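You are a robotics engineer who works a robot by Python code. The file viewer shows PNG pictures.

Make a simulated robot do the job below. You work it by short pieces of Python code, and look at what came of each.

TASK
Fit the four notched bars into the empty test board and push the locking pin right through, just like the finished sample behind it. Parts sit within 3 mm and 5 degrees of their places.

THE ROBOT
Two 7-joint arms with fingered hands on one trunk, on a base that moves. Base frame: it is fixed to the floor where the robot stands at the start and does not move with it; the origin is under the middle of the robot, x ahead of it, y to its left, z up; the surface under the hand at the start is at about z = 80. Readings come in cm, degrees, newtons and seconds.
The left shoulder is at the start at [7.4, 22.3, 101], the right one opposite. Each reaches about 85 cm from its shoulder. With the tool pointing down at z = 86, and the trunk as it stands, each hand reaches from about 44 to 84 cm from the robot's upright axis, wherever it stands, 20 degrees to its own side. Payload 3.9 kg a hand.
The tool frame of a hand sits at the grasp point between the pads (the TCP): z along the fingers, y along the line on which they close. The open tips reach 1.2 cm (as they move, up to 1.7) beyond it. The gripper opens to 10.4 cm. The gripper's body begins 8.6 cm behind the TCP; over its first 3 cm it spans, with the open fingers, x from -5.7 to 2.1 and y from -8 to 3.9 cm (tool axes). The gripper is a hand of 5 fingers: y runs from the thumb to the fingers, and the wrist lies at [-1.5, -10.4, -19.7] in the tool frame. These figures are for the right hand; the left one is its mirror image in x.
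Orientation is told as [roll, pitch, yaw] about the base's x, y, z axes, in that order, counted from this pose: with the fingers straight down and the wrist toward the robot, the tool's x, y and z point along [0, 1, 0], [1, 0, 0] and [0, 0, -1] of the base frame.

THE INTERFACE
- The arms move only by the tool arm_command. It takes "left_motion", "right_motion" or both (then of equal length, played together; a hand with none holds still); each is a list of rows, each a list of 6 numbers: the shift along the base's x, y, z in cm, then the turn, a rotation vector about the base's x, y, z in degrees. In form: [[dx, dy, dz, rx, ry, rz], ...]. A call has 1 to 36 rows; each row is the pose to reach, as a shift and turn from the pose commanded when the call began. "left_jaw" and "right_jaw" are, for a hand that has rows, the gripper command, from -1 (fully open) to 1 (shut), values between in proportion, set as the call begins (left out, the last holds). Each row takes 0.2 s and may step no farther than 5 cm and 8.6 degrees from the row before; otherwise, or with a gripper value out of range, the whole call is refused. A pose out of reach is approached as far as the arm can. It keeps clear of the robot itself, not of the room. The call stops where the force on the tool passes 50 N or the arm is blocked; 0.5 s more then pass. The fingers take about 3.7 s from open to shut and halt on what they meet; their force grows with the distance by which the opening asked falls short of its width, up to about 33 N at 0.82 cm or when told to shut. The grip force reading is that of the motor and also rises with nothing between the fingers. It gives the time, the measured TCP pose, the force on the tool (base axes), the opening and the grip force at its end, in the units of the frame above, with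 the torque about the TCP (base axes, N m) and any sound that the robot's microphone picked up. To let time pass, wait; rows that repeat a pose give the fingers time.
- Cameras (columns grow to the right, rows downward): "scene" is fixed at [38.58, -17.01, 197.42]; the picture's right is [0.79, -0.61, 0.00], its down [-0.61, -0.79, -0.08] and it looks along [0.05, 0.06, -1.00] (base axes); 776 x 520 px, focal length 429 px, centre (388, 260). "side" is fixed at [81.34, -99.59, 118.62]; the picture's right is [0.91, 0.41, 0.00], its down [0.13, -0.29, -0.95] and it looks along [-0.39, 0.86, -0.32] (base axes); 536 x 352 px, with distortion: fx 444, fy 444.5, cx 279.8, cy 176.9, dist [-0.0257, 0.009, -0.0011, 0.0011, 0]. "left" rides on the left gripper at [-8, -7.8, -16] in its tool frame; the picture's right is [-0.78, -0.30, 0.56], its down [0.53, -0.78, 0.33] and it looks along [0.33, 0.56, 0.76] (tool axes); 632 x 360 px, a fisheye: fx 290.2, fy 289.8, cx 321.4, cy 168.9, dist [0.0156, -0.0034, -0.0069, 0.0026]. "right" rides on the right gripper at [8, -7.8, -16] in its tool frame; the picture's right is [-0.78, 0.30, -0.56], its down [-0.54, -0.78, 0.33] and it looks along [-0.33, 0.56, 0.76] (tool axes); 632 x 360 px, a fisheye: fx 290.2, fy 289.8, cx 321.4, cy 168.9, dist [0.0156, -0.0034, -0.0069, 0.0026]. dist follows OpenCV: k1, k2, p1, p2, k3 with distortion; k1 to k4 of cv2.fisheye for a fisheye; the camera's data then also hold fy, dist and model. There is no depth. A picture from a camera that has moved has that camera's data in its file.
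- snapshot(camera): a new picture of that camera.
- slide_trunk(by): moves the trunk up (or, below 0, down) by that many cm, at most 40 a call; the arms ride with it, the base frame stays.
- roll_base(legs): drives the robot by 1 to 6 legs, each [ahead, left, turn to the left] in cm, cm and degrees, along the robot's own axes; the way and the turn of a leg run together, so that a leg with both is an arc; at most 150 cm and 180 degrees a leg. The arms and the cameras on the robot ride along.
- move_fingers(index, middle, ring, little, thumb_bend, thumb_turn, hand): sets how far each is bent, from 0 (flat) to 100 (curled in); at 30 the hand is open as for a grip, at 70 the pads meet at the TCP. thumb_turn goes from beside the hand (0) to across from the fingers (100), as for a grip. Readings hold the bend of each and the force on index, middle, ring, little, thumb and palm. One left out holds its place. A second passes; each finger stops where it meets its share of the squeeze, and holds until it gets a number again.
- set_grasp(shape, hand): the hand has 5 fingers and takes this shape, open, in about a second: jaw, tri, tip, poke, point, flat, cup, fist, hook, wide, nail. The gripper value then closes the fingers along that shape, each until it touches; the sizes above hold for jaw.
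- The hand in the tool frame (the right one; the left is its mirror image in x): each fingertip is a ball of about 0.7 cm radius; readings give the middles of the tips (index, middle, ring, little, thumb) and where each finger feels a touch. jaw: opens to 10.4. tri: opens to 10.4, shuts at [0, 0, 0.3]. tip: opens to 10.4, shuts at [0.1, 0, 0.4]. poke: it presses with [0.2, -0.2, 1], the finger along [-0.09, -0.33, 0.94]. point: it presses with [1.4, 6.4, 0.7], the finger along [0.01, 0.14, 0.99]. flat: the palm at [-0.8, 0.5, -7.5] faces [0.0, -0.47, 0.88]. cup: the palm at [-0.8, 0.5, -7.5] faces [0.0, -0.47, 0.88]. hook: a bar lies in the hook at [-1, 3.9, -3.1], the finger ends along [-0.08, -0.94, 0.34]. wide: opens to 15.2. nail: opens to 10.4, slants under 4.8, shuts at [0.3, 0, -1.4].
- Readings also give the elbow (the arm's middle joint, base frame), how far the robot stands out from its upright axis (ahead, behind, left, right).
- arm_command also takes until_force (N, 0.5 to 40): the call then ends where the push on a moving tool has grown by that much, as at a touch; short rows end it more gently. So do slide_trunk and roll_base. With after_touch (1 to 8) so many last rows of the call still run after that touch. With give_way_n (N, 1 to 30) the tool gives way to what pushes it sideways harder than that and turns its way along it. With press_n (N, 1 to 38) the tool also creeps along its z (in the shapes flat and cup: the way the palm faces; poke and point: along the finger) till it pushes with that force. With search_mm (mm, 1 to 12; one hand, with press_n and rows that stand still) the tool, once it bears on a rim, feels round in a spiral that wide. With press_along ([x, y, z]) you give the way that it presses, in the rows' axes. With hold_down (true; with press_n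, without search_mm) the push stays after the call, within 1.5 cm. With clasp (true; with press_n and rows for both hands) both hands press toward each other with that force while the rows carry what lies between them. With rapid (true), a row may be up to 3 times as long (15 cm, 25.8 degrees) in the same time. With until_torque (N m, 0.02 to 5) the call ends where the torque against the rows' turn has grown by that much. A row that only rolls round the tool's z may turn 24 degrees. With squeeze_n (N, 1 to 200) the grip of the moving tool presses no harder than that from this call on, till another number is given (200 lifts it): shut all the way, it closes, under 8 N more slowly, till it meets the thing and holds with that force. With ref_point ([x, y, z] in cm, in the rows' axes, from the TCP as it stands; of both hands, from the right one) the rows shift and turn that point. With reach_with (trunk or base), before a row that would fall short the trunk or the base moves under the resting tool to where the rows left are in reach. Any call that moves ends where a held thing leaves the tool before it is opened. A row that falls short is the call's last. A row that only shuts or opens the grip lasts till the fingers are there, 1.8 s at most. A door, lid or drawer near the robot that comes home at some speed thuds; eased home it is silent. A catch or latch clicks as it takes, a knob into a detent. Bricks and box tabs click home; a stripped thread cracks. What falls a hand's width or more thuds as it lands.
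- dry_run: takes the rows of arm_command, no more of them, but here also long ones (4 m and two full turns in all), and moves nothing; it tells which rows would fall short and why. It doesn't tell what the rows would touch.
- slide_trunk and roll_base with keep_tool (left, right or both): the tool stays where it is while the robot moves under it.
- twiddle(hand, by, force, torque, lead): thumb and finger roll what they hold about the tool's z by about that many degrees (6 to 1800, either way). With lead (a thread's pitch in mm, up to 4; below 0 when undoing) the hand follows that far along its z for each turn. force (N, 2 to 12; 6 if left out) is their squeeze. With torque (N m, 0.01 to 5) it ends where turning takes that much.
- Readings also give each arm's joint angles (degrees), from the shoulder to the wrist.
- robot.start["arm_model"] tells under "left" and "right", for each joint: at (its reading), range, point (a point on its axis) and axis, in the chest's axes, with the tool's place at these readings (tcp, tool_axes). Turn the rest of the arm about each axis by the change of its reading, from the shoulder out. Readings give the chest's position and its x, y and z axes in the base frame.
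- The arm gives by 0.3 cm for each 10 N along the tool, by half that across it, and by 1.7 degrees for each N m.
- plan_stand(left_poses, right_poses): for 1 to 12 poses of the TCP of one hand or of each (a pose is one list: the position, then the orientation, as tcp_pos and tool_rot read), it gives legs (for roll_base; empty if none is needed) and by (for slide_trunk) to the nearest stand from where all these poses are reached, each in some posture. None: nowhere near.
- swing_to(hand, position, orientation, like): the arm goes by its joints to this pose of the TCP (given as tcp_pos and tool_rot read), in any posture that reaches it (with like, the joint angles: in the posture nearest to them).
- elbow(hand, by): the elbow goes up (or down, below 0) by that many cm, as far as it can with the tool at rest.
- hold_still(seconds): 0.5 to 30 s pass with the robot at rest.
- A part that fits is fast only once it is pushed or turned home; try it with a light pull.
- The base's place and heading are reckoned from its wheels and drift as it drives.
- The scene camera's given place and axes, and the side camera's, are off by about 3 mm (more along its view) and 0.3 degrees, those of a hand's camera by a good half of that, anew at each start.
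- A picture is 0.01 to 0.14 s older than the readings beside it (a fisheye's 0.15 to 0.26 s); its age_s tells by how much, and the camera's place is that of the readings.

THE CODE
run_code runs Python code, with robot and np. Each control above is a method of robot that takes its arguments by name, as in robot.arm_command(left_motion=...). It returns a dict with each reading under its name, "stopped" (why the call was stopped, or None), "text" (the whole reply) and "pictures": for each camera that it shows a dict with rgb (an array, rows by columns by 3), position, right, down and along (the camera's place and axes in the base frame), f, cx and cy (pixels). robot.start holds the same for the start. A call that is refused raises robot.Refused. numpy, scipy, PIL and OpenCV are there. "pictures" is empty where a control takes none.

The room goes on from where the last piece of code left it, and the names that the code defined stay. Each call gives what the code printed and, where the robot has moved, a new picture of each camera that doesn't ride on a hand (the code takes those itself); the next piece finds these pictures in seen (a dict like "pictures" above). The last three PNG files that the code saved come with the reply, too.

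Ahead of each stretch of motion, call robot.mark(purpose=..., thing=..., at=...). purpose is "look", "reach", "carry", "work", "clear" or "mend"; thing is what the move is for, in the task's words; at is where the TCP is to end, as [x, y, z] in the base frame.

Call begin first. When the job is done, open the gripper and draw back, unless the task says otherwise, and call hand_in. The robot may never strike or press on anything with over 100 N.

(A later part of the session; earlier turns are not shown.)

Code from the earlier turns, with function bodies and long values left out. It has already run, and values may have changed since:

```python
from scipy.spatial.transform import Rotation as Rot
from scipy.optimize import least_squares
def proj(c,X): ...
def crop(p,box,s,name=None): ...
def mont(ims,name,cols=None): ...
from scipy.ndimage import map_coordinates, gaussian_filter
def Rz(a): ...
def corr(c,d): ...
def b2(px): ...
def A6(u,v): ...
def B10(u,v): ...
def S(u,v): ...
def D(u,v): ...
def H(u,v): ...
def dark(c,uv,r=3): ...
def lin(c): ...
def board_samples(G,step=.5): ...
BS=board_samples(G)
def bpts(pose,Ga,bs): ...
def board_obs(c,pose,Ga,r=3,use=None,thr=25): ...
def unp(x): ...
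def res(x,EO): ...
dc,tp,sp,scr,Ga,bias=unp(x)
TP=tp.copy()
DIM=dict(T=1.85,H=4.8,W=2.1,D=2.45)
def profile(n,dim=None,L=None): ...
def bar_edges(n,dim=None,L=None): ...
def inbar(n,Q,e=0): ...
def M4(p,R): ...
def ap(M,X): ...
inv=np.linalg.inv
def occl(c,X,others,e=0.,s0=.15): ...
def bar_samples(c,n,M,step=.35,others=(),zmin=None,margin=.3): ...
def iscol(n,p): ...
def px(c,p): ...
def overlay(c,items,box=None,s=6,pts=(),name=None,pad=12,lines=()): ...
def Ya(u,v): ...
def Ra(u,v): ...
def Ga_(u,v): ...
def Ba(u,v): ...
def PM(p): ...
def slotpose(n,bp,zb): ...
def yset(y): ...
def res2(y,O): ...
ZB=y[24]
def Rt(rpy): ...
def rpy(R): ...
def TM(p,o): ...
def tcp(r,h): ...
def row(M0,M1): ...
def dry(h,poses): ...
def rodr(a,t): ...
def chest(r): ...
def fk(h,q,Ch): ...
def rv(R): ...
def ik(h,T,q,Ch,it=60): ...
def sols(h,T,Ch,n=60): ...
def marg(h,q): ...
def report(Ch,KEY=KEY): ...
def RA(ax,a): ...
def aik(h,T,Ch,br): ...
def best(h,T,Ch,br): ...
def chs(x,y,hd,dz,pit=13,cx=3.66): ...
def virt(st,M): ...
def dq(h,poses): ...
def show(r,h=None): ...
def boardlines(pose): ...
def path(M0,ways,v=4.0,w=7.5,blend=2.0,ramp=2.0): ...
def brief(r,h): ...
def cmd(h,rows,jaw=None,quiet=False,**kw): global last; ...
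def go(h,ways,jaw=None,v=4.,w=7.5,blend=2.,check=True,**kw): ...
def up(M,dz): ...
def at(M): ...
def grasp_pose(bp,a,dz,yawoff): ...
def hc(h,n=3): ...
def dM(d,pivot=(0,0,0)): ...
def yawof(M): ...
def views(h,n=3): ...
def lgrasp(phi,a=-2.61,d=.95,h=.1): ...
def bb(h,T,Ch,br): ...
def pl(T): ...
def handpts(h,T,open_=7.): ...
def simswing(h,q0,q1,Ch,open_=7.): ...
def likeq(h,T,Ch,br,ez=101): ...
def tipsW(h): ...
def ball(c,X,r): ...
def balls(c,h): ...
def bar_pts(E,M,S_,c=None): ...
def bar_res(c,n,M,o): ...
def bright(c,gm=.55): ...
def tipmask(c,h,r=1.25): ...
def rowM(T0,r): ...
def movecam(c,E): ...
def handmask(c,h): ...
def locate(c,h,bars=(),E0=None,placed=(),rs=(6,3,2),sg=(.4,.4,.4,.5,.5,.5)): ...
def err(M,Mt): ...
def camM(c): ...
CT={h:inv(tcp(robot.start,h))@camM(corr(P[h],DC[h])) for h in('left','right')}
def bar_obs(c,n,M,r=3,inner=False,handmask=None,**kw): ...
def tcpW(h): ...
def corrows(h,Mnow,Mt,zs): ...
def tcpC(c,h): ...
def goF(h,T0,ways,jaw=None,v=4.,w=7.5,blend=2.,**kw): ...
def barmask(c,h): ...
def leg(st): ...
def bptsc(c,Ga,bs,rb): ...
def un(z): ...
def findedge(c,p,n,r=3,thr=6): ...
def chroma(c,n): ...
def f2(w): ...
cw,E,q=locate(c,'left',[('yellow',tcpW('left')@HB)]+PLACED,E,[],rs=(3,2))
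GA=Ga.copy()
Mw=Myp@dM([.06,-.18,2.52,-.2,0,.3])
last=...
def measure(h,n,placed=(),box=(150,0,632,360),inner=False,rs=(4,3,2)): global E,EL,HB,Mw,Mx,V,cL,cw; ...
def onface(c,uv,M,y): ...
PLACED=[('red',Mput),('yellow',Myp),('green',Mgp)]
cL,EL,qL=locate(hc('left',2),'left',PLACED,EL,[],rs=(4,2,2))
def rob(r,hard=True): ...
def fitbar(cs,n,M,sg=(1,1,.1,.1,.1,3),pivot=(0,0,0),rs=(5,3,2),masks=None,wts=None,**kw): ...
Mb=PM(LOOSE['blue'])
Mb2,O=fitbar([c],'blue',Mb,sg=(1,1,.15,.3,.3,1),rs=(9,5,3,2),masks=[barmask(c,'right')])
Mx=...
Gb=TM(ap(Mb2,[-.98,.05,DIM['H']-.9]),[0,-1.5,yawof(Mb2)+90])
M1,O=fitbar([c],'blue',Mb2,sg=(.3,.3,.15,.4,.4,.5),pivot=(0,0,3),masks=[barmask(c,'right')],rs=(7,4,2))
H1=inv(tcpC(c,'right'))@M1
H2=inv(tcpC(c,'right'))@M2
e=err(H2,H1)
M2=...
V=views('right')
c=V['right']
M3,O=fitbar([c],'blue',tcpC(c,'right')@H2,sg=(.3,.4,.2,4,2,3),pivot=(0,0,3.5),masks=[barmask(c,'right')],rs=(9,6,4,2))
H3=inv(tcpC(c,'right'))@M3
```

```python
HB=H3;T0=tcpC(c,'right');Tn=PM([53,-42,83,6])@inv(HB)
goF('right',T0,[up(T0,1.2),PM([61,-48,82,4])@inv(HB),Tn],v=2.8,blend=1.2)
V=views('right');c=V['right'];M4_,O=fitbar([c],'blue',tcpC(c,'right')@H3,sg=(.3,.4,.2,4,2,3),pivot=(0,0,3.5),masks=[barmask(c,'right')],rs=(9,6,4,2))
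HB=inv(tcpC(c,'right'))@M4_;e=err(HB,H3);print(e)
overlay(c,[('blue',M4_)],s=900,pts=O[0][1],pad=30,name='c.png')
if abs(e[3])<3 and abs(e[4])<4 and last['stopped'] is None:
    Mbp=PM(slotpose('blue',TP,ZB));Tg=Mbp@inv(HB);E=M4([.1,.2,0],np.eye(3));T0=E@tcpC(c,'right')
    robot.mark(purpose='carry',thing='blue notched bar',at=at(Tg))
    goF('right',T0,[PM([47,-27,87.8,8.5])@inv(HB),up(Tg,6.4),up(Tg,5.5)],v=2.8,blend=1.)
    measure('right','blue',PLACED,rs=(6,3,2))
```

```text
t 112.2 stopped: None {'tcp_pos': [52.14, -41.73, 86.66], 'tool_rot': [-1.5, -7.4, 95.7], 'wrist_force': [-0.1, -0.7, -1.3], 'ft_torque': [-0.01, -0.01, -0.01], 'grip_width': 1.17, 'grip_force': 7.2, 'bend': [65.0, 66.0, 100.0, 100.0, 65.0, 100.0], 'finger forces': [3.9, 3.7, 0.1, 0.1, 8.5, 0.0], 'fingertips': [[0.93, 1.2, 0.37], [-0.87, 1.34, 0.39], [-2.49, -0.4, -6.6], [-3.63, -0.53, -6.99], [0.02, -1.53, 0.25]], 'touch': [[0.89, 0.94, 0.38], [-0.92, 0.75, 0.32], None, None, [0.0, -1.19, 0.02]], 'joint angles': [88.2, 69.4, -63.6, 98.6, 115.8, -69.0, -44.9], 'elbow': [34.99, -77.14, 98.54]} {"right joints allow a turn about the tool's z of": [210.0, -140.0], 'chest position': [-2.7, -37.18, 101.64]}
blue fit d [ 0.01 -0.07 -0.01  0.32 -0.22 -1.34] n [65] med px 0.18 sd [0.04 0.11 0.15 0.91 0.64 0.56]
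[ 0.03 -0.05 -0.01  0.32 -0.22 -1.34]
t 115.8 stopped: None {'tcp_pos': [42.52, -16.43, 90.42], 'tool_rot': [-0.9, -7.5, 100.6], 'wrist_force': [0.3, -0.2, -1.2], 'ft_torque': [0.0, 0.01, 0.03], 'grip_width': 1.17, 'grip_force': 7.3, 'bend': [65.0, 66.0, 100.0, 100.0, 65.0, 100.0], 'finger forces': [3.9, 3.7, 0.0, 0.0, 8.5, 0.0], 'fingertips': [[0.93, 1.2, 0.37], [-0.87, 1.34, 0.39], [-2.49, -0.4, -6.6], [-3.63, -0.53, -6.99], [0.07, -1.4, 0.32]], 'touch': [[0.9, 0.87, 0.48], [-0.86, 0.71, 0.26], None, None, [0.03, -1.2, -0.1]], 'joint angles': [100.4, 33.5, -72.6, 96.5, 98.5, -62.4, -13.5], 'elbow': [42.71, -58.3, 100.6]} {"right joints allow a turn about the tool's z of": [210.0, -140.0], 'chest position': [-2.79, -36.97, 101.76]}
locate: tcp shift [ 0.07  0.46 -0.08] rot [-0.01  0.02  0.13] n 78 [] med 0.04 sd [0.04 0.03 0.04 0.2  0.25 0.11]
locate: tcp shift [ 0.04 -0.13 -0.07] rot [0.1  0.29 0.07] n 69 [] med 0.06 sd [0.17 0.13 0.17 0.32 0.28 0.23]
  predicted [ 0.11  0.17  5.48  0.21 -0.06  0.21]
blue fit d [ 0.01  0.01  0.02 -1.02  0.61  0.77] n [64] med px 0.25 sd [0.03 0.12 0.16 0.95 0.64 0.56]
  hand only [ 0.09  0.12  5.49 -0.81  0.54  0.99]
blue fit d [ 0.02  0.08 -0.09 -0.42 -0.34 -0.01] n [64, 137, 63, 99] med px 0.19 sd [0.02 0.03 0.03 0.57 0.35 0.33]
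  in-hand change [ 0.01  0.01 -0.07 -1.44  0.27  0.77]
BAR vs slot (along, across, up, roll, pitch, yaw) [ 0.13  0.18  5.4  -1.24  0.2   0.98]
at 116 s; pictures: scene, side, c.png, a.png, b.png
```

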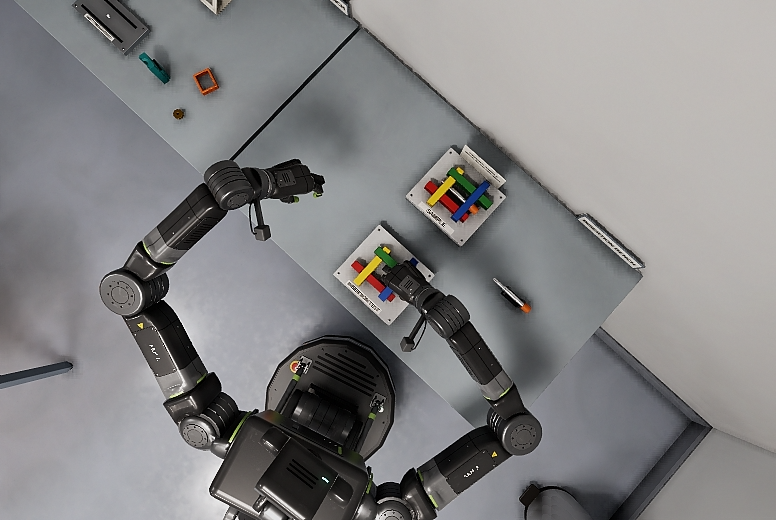

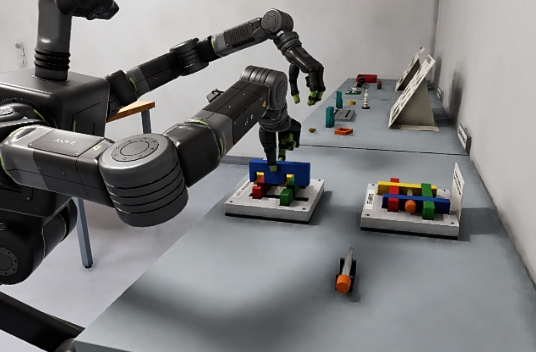

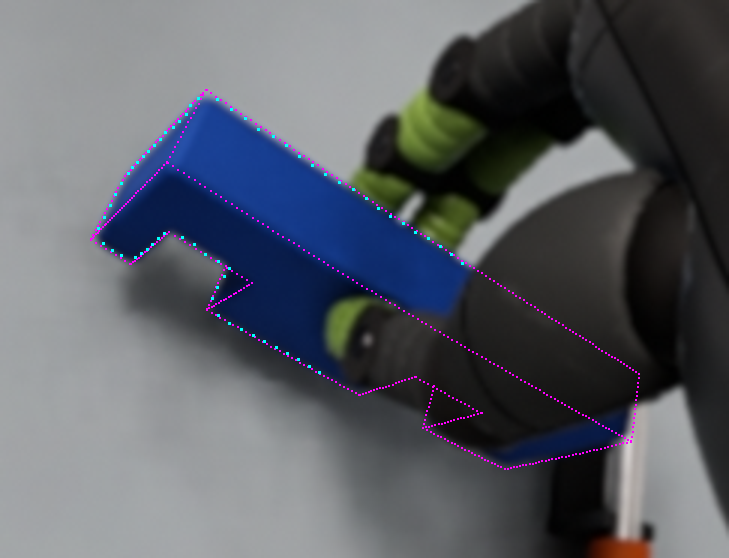

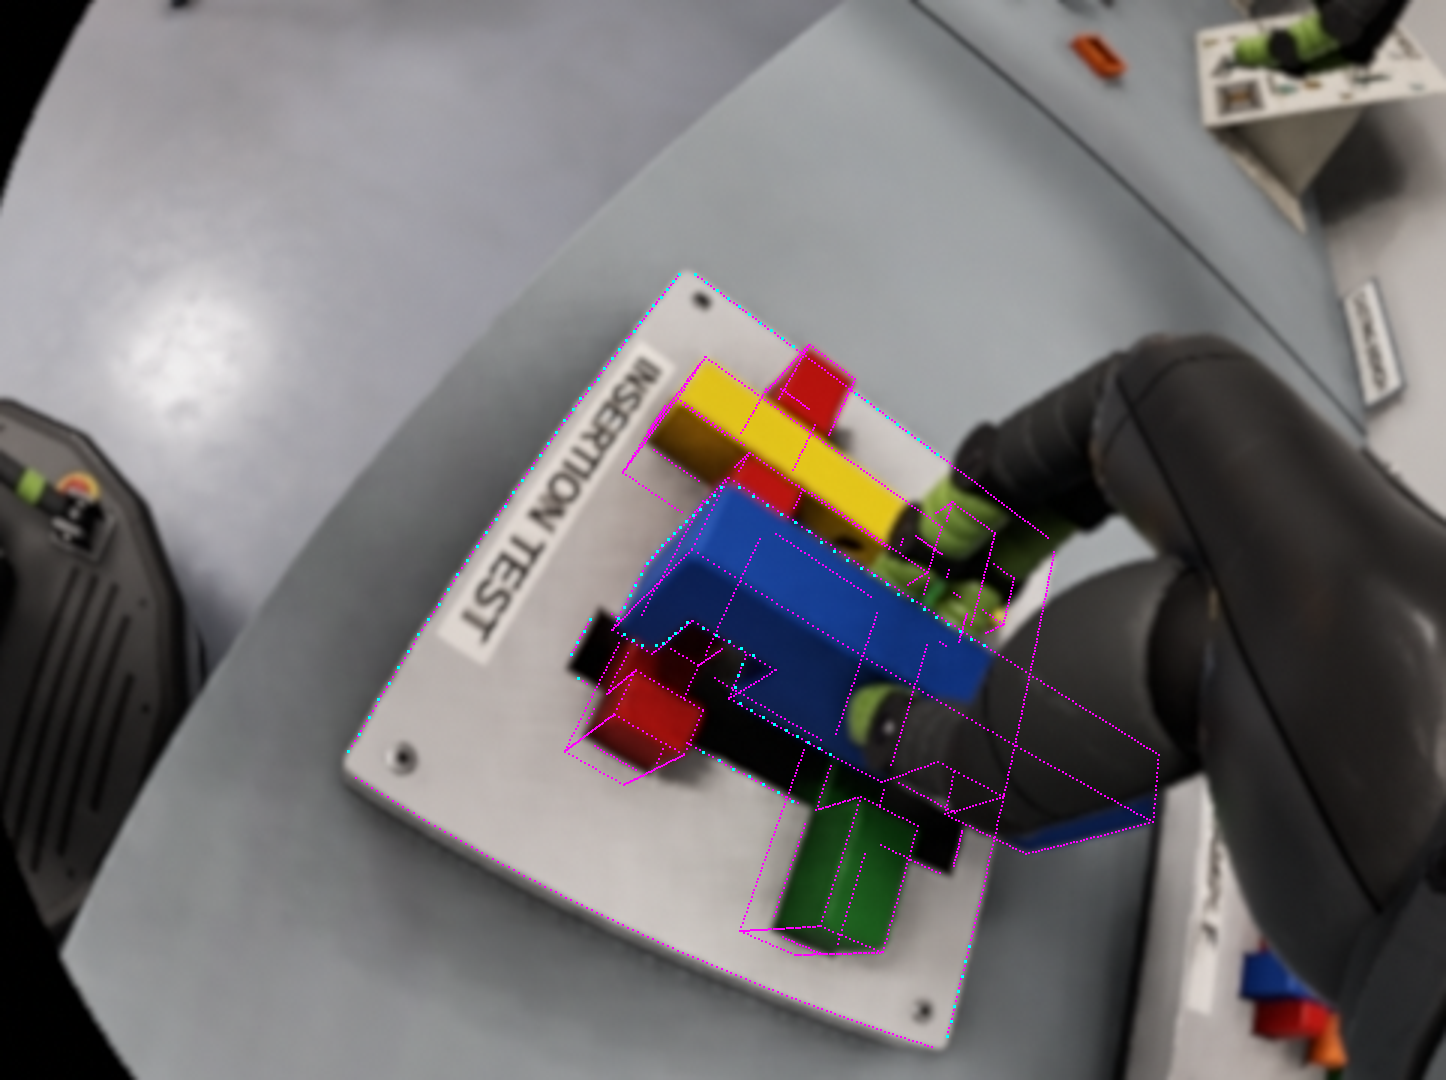

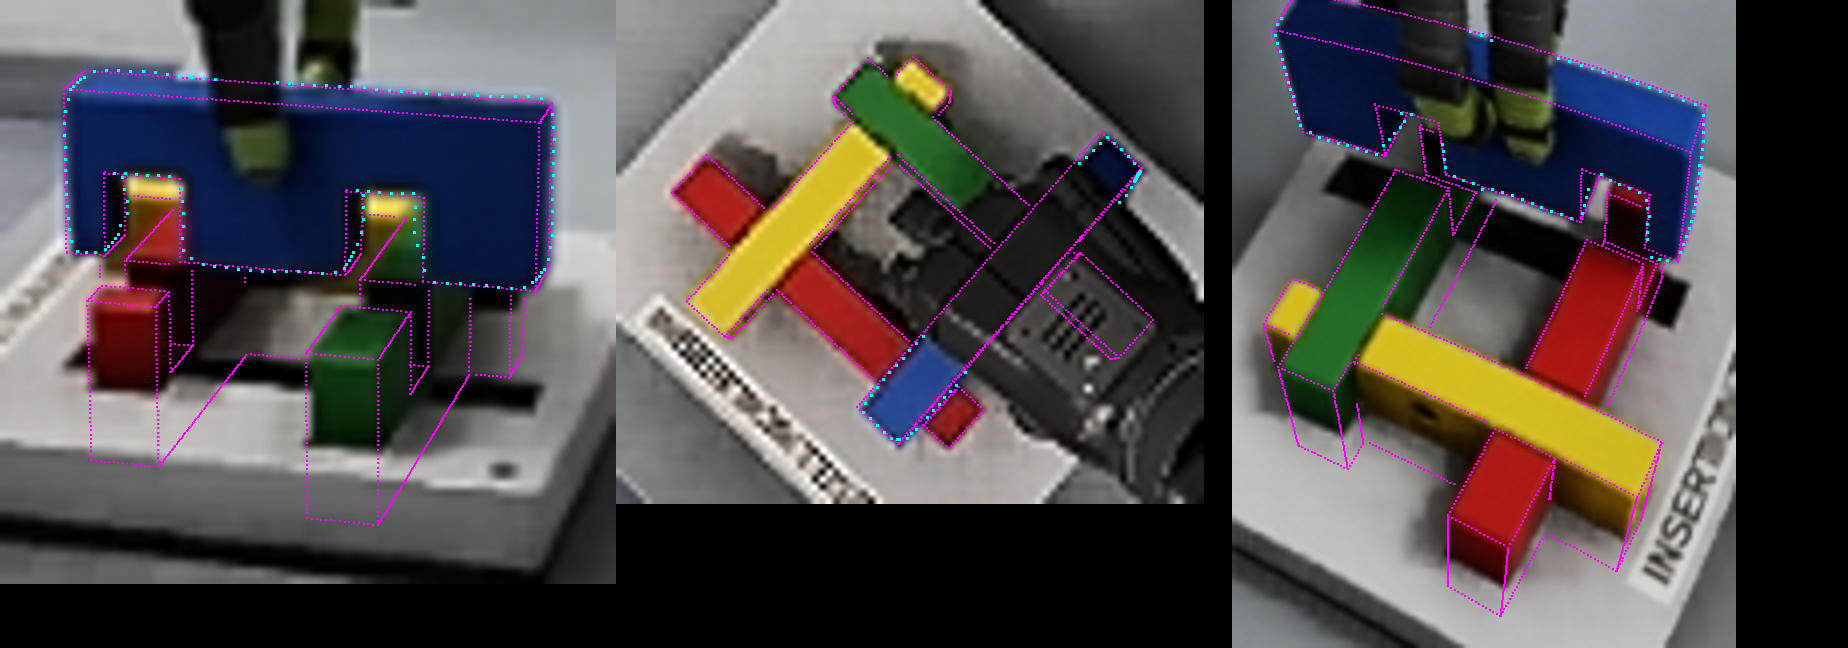

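```python
cmd('right',corrows('right',Mbp@dM([.11,.17,5.4,-1.,.25,.9]),Mbp,[5.2,4.95,4.7,4.4,4.0,3.5,3.0,2.55]),until_force=2.5)
measure('right','blue',PLACED)
```

```text
t 117.8 stopped: None {'tcp_pos': [42.42, -16.79, 87.42], 'tool_rot': [-0.8, -8.3, 99.7], 'wrist_force': [-0.4, -0.1, -0.9], 'ft_torque': [0.02, 0.02, -0.02], 'grip_width': 0.95, 'grip_force': 6.8, 'bend': [66.0, 65.0, 100.0, 100.0, 66.0, 100.0], 'finger forces': [4.3, 3.4, 0.0, 0.0, 9.5, 0.1], 'fingertips': [[0.93, 1.2, 0.37], [-0.87, 1.34, 0.39], [-2.49, -0.4, -6.6], [-3.63, -0.53, -6.99], [-0.13, -1.53, 0.33]], 'touch': [[0.93, 0.62, 0.39], [-0.93, 0.79, 0.37], None, None, [-0.02, -1.23, -0.01]], 'joint angles': [97.0, 35.0, -73.5, 98.9, 95.5, -59.1, -12.8], 'elbow': [42.7, -59.12, 98.23]} {"right joints allow a turn about the tool's z of": [180.0, -150.0], 'chest position': [-2.79, -36.97, 101.76]}
locate: tcp shift [0.11 0.35 0.28] rot [-0.08 -0.13  0.2 ] n 67 [] med 0.06 sd [0.03 0.03 0.05 0.23 0.29 0.11]
locate: tcp shift [-0.04 -0.07 -0.04] rot [-0.03  0.07 -0.04] n 50 [] med 0.06 sd [0.26 0.17 0.3  0.34 0.37 0.28]
  predicted [ 0.04 -0.14  2.83 -0.55  0.2   0.01]
blue fit d [-0.02 -0.11  0.14  0.71  0.86  2.33] n [55] med px 0.19 sd [0.04 0.15 0.2  1.14 0.69 0.63]
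  hand only [-0.03 -0.21  2.96  0.16  1.07  2.33]
blue fit d [ 0.05  0.1  -0.24 -0.21  0.61 -0.48] n [56, 106, 71, 88] med px 0.24 sd [0.02 0.03 0.04 0.58 0.42 0.38]
  in-hand change [-0.06  0.02 -0.11  0.48  1.47  1.86]
BAR vs slot (along, across, up, roll, pitch, yaw) [-0.02 -0.12  2.72 -0.07  1.68  1.86]
at 118 s; pictures: scene, side, a.png, b.png
```

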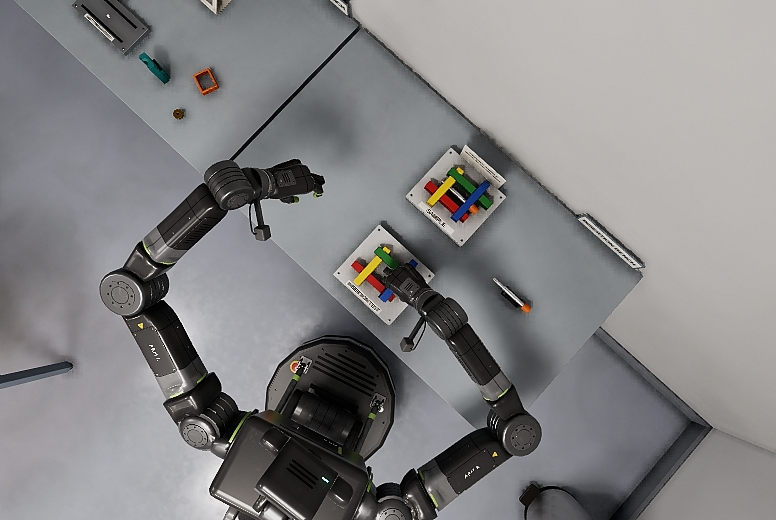

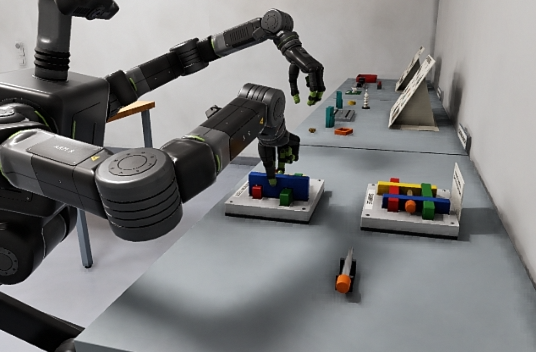

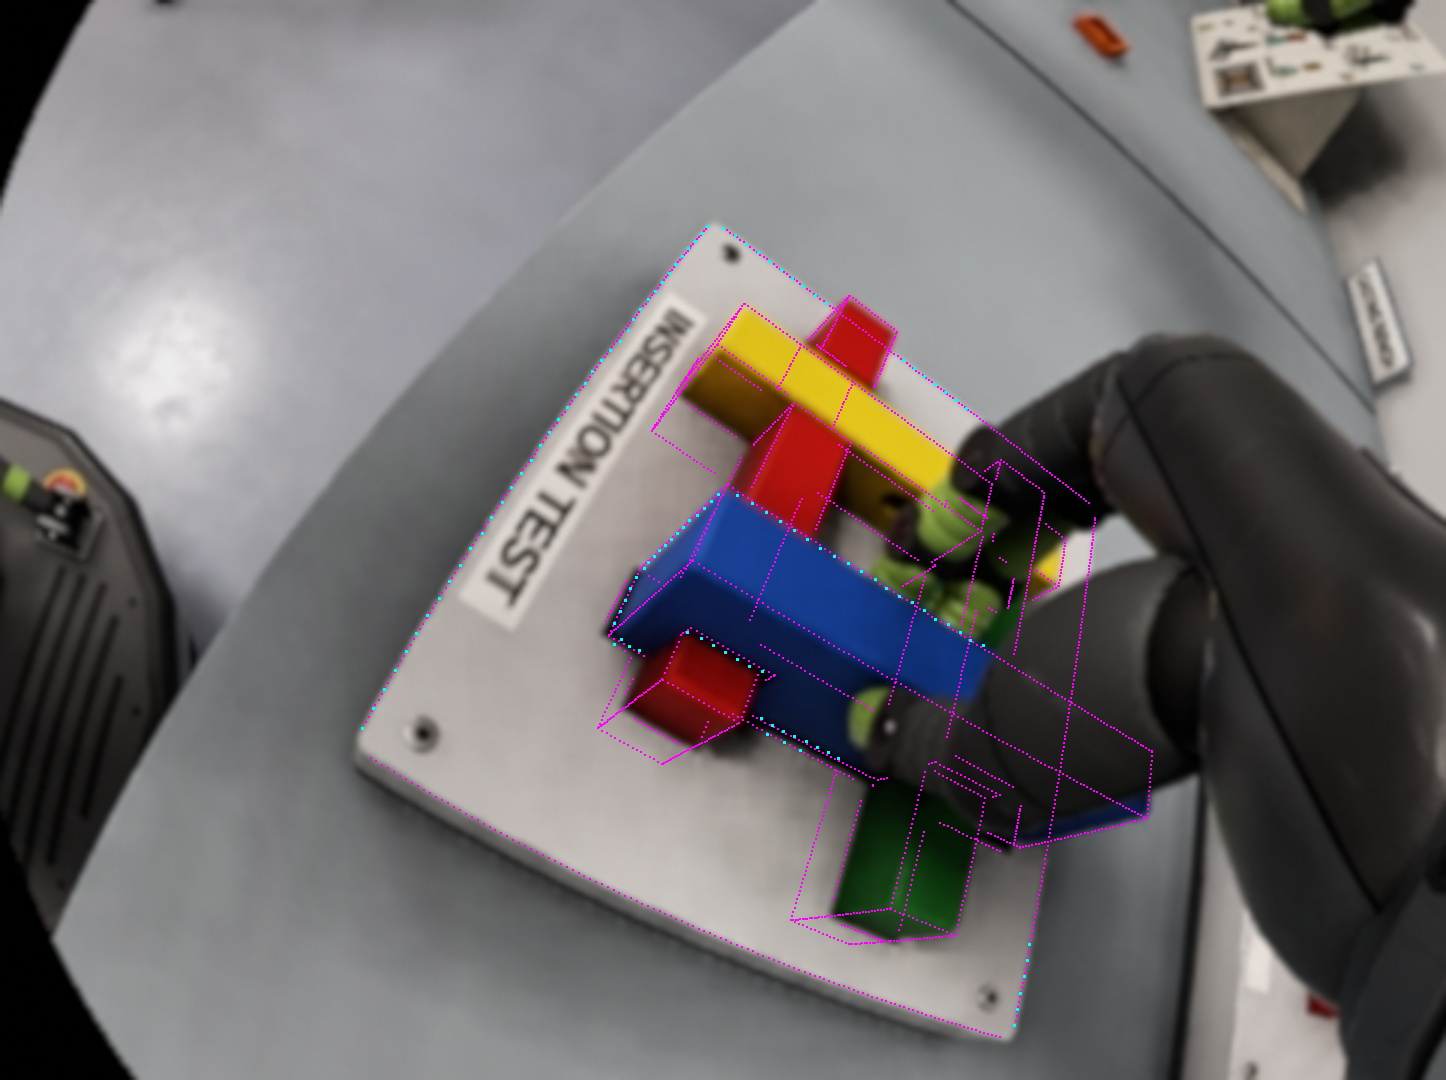

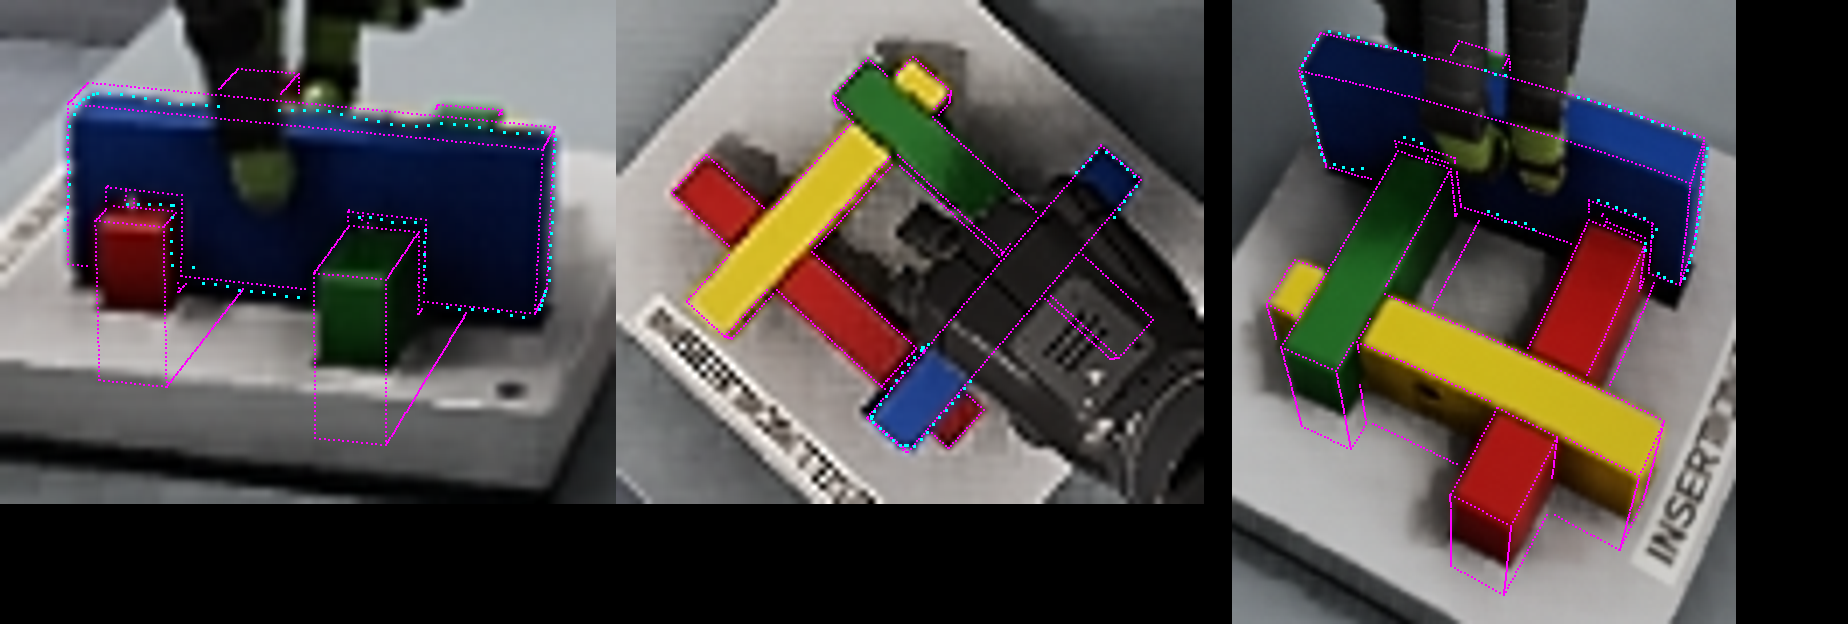

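```python
SCW=np.array([TP[:3]+Rz(TP[3])@[su*scr[0],sv*scr[1],.03] for su in(1,-1) for sv in(1,-1)])
def locate(c,h,bars=(),E0=None,placed=(),rs=(6,3,2),sg=(.3,.3,.2,.2,.2,.2)):
    lin(c);d=np.zeros(6);pv=tcp(last,h)[:3,3];m=handmask(c,h);sg=np.array(sg)
    sh=np.zeros(3) if E0 is None else ap(E0,pv)-pv;E0=dM([*sh,-.08,.05,.2],pv)
    for r in rs:
        cc=movecam(c,dM(d,pv)@E0);X,_,_=bpts(TP,GA,BS);use=~occl(cc,X,list(bars),.2,0)
        idx,q,n=board_obs(cc,TP,GA,r,use,thr=8);sgn=np.where(BS[idx,0]==4,-1,1)[:,None]
        k=np.array([not m[int(p[1]),int(p[0])] and px(c,p+2*nn).mean()>1.08*px(c,p-2*nn).mean() for p,nn in zip(q,n*sgn)]);idx,q,n=idx[k],q[k],n[k]
        O=[bar_obs(cc,b,M,r=r,handmask=m,others=[o for o in bars if o[0]!=b],zmin=83.5 if M[2,3]>80.8 else None) for b,M in placed]
        sx=[];sq=[]
        for Xs,oc in zip(SCW,occl(cc,SCW,list(bars),.6,0)):
            p=proj(cc,Xs);rr=.55*290/np.linalg.norm(Xs-cc['position'])
            if oc or not(12<p[0]<620 and 12<p[1]<348) or np.hypot(p[0]-316,p[1]-168)>300 or m[int(p[1]),int(p[0])]: continue
            g_=lin(c).mean(2);a=np.arange(-rr,rr+.01,.25);A,B=np.meshgrid(a,a);v=map_coordinates(g_,[p[1]+B-.5,p[0]+A-.5],order=1)
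            w=np.clip(v.min()+.4*(np.median(v)-v.min())-v,0,None)
            if v.min()<.7*np.median(v): sx.append(Xs);sq.append(p+[(w*A).sum()/w.sum(),(w*B).sum()/w.sum()])
        sx=np.array(sx).reshape(-1,3);sq=np.array(sq).reshape(-1,2)
        def f(d):
            cc=movecam(c,dM(d,pv)@E0);hd=r<=2
            return np.concatenate([d/sg,rob((proj(cc,sx)-sq).ravel()/.4,hd)*1.2,.6*rob(((proj(cc,X[idx])-q)*n).sum(1)/.35,hd)]+[.25*rob(bar_res(cc,b,M,o)/.7,hd) for (b,M),o in zip(placed,O)])
        s=least_squares(f,d);d=s.x
    E=dM(d,pv)@E0;cc=movecam(c,E)
    print('locate',h,'shift',ap(E,pv)-pv,'rot',Rot.from_matrix(E[:3,:3]).as_rotvec(degrees=True),'n',len(idx),[len(o[0]) for o in O],'screws',np.round(proj(cc,sx)-sq,1).tolist(),'sd',np.sqrt(np.diag(inv(s.jac.T@s.jac)))[:3])
    return cc,E,np.concatenate([q,sq]+[o[1] for o in O])
def measure(h,n,placed=(),box=(150,0,632,360),inner=False,rs=(4,3,2)):
    global V,E,Mw,HB,cw,Mx,EL,cL
    V=views(h);c=V[h];Mh=E@camM(c)@inv(CT[h])@HB
    cw,E,q=locate(c,h,[(n,Mh)]+list(placed),E,placed);Mt=PM(slotpose(n,TP,ZB));hm=barmask(c,h)
    cL,EL,qL=locate(hc('left',2),'left',[(n,Mh)]+list(placed),EL,placed,rs=(4,2,2))
    kw=dict(sg=(.3,.3,.3,2,2,2),pivot=(0,0,3.2),others=placed,zmin=83.45,rs=rs)
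    print('  predicted',err(tcpW(h)@HB,Mt))
    cs=[cw,V['side'],V['scene'],cL]
    Mx,_=fitbar(cs[1:],n,tcpW(h)@HB,**kw);print('  without hand cam',err(Mx,Mt))
    Mw,O=fitbar(cs,n,Mx,masks=[hm,None,None,None],wts=[1,.8,.8,.6],inner=False,**kw)
    HBn=inv(tcpW(h))@Mw;print('  in-hand change',err(HBn,HB));HB=HBn
    print('BAR vs slot (along, across, up, roll, pitch, yaw)',err(Mw,Mt))
    if h=='right': box=(642-box[2],0,642-box[0],360)
    overlay(cw,[(n,Mw)]+list(placed),box=box,s=3,pts=np.r_[q,O[0][1]],lines=[boardlines(TP)],name='a.png')
    mont([overlay(k,[(n,Mw)]+list(placed),s=650,pad=8,pts=o[1]) for k,o in zip(cs[1:],O[1:])],'b.png')
E=M4([.08,.4,0],np.eye(3))
measure('right','blue',PLACED)
```

```text
locate right shift [0.12 0.27 0.28] rot [ 0.12 -0.08  0.23] n 62 [40, 24, 5] screws [[0.3, -0.4], [-0.4, -0.2], [-0.2, -0.1], [-0.3, 0.1]] sd [0.02 0.02 0.03]
locate left shift [-0.12  0.05 -0.01] rot [-0.14  0.07  0.06] n 47 [46, 44, 39] screws [[0.0, 0.3], [-0.4, 0.2]] sd [0.08 0.06 0.1 ]
  predicted [-0.02 -0.19  2.72  0.14  1.68  1.88]
blue fit d [ 0.03 -0.04 -0.13 -0.03 -0.41 -0.18] n [106, 70, 89] med px 0.25 sd [0.03 0.03 0.03 0.77 0.37 0.35]
  without hand cam [ 0.02 -0.23  2.58  0.11  1.27  1.71]
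blue fit d [-0.01  0.09  0.05 -0.27  0.46  0.15] n [55, 107, 67, 89] med px 0.26 sd [0.02 0.03 0.03 0.56 0.39 0.37]
  in-hand change [ 0.02  0.04 -0.09 -0.3   0.05 -0.03]
BAR vs slot (along, across, up, roll, pitch, yaw) [-0.01 -0.15  2.63 -0.17  1.73  1.86]
at 118 s; pictures: a.png, b.png
```

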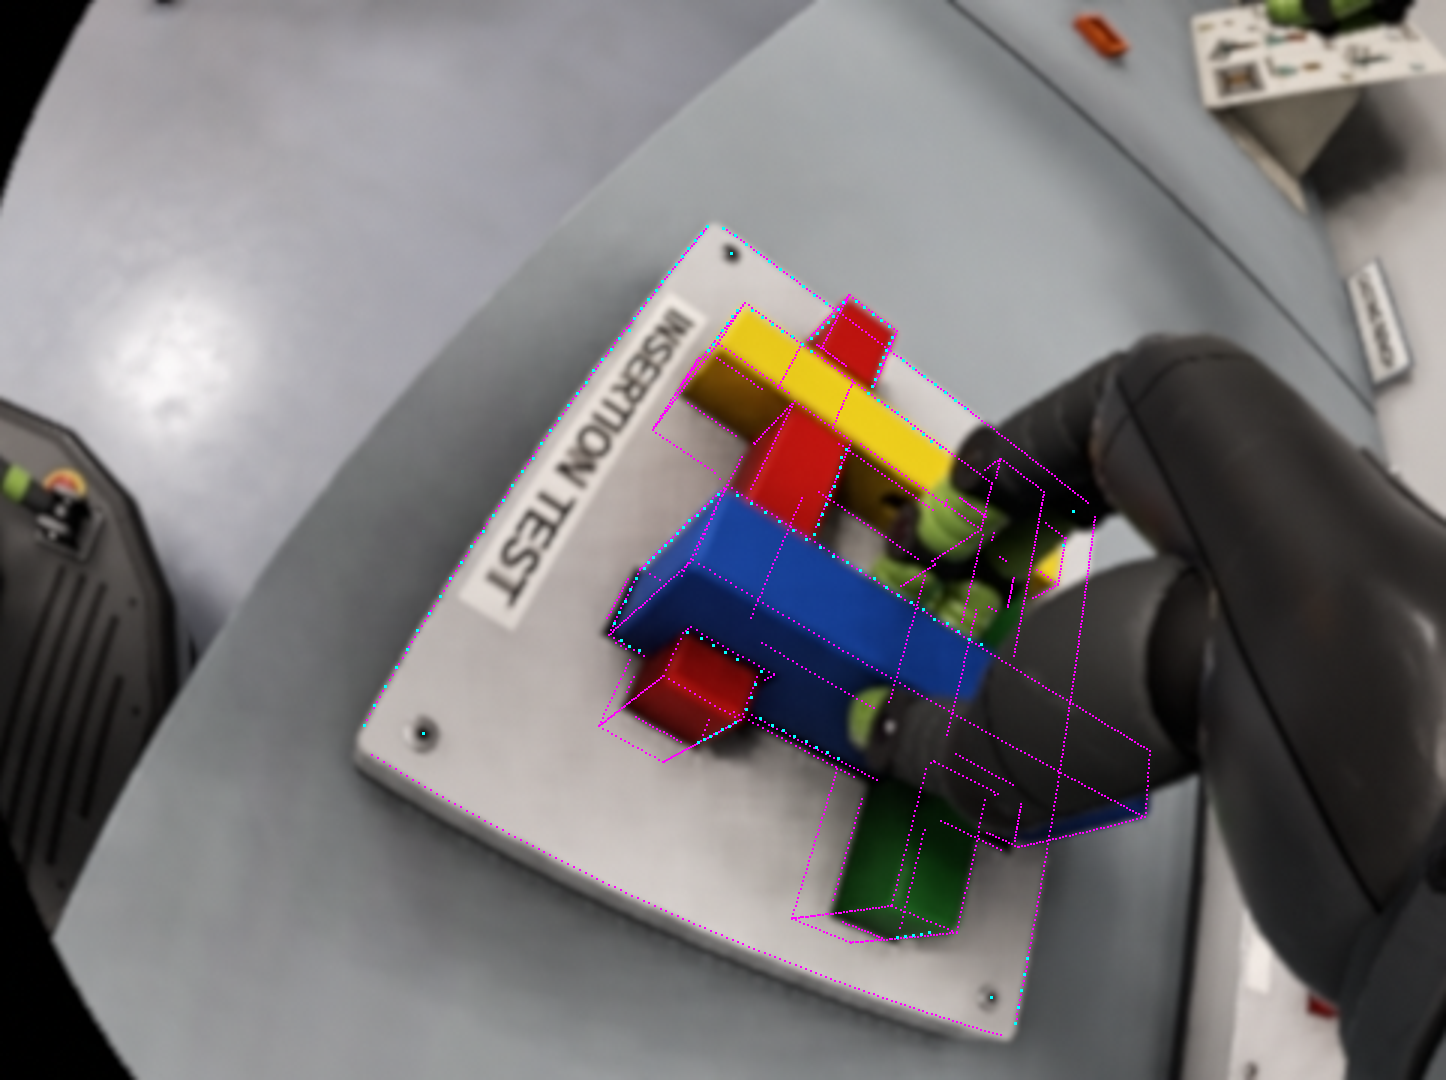

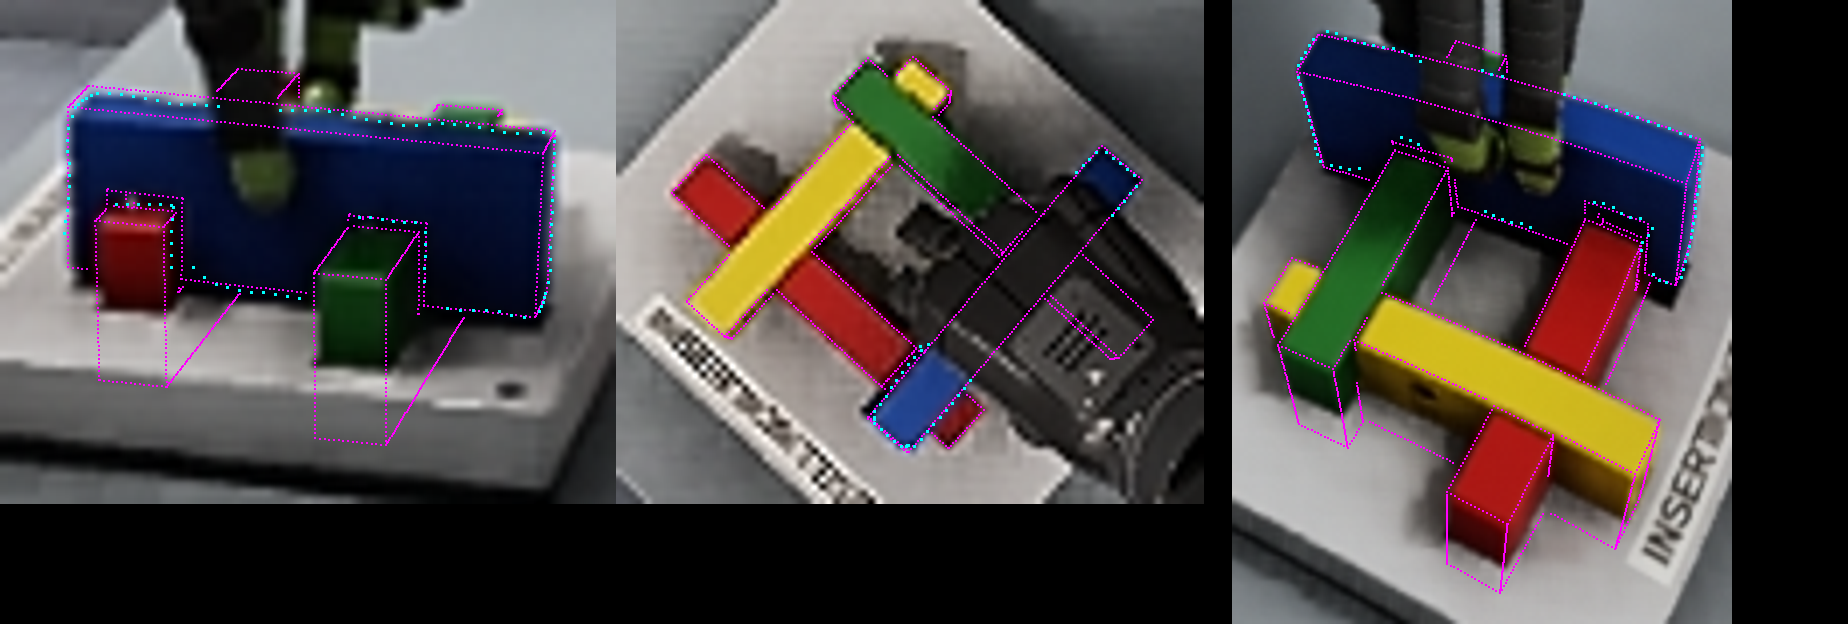

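```python
cmd('right',corrows('right',Mbp@dM([0,-.18,2.6,-.1,1.2,1.6]),Mbp,[2.5,2.4]),until_force=2.5,quiet=True)
measure('right','blue',PLACED);e=(err(Mw,Mbp)+err(Mx,Mbp))/2
if abs(e[0])<.15 and abs(e[1])<.15 and abs(e[5])<1:
    e[3:5]*=.5
    cmd('right',corrows('right',Mbp@dM(e),Mbp,[2.35,2.25,2.15,2.05,1.9,1.75]),until_force=2)
    measure('right','blue',PLACED)
```

```text
locate right shift [0.41 0.28 0.07] rot [-0.   -0.05  0.23] n 70 [52, 24, 3] screws [[2.7, -1.7], [-0.6, -0.0], [-0.5, -0.1], [-0.6, 0.3]] sd [0.01 0.02 0.02]
locate left shift [-0.13  0.07 -0.02] rot [-0.15  0.09  0.09] n 50 [41, 44, 35] screws [[0.1, 0.1], [-0.3, 0.2]] sd [0.08 0.05 0.1 ]
  predicted [0.02 0.07 2.28 0.08 0.65 0.37]
blue fit d [-0.02 -0.03  0.12 -0.35 -1.84  0.43] n [88, 39, 77] med px 0.22 sd [0.03 0.03 0.03 0.98 0.38 0.35]
  without hand cam [ 0.1   0.02  2.4  -0.27 -1.19  0.79]
blue fit d [-0.01  0.03  0.01 -0.08  0.24 -0.05] n [54, 88, 39, 80] med px 0.18 sd [0.02 0.03 0.03 0.55 0.37 0.35]
  in-hand change [ 0.06 -0.03  0.13 -0.43 -1.6   0.38]
BAR vs slot (along, across, up, roll, pitch, yaw) [ 0.08  0.04  2.41 -0.35 -0.95  0.75]
t 120.2 stopped: stopped in row 6 (right hand): the force on the tool changed by as much as was asked; the commanded pose now lies on the row's line, as far along as the tool got {'tcp_pos': [42.17, -16.44, 87.03], 'tool_rot': [-1.9, -8.5, 97.6], 'wrist_force': [0.3, 0.3, 0.9], 'ft_torque': [-0.02, 0.07, -0.01], 'grip_width': 1.07, 'grip_force': 7.8, 'bend': [66.0, 65.0, 100.0, 100.0, 65.0, 100.0], 'finger forces': [4.5, 3.2, 0.0, 0.0, 9.9, 0.0], 'fingertips': [[0.93, 1.2, 0.37], [-0.87, 1.34, 0.39], [-2.49, -0.4, -6.6], [-3.63, -0.53, -6.99], [-0.02, -1.38, 0.26]], 'touch': [[0.84, 0.72, 0.44], [-0.91, 0.75, 0.4], None, None, [-0.01, -1.15, 0.17]],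 'joint angles': [96.9, 35.4, -74.3, 101.0, 91.5, -57.4, -8.5], 'elbow': [42.86, -59.3, 98.5]} {"right joints allow a turn about the tool's z of": [180.0, -150.0], 'chest position': [-2.8, -36.98, 101.76], 'stopped in row 6 (right hand)': "the force on the tool changed by as much as was asked; the commanded pose now lies on the row's line, as far along as the tool got"}
locate right shift [ 0.29  0.23 -0.02] rot [ 0.06 -0.03  0.2 ] n 68 [51, 23, 4] screws [[-0.5, -0.3], [-0.3, 0.0], [-0.3, 0.1]] sd [0.01 0.02 0.02]
locate left shift [-0.11  0.08 -0.08] rot [-0.17  0.12  0.17] n 52 [35, 44, 36] screws [[0.1, 0.1], [-0.2, 0.3]] sd [0.08 0.06 0.09]
  predicted [ 0.01  0.02  2.13 -0.41 -0.78 -0.06]
blue fit d [-0.01  0.01  0.01 -0.17  0.89 -0.26] n [60, 51, 58] med px 0.18 sd [0.03 0.03 0.03 1.31 0.42 0.38]
  without hand cam [-0.05  0.02  2.14 -0.58  0.11 -0.32]
blue fit d [-0.02  0.01  0.   -0.04  0.44 -0.25] n [39, 61, 45, 58] med px 0.16 sd [0.02 0.03 0.03 1.31 0.43 0.42]
  in-hand change [-0.1   0.    0.01 -0.21  1.33 -0.5 ]
BAR vs slot (along, across, up, roll, pitch, yaw) [-0.09  0.03  2.14 -0.62  0.55 -0.57]
at 120 s; pictures: scene, side, a.png, b.png
```

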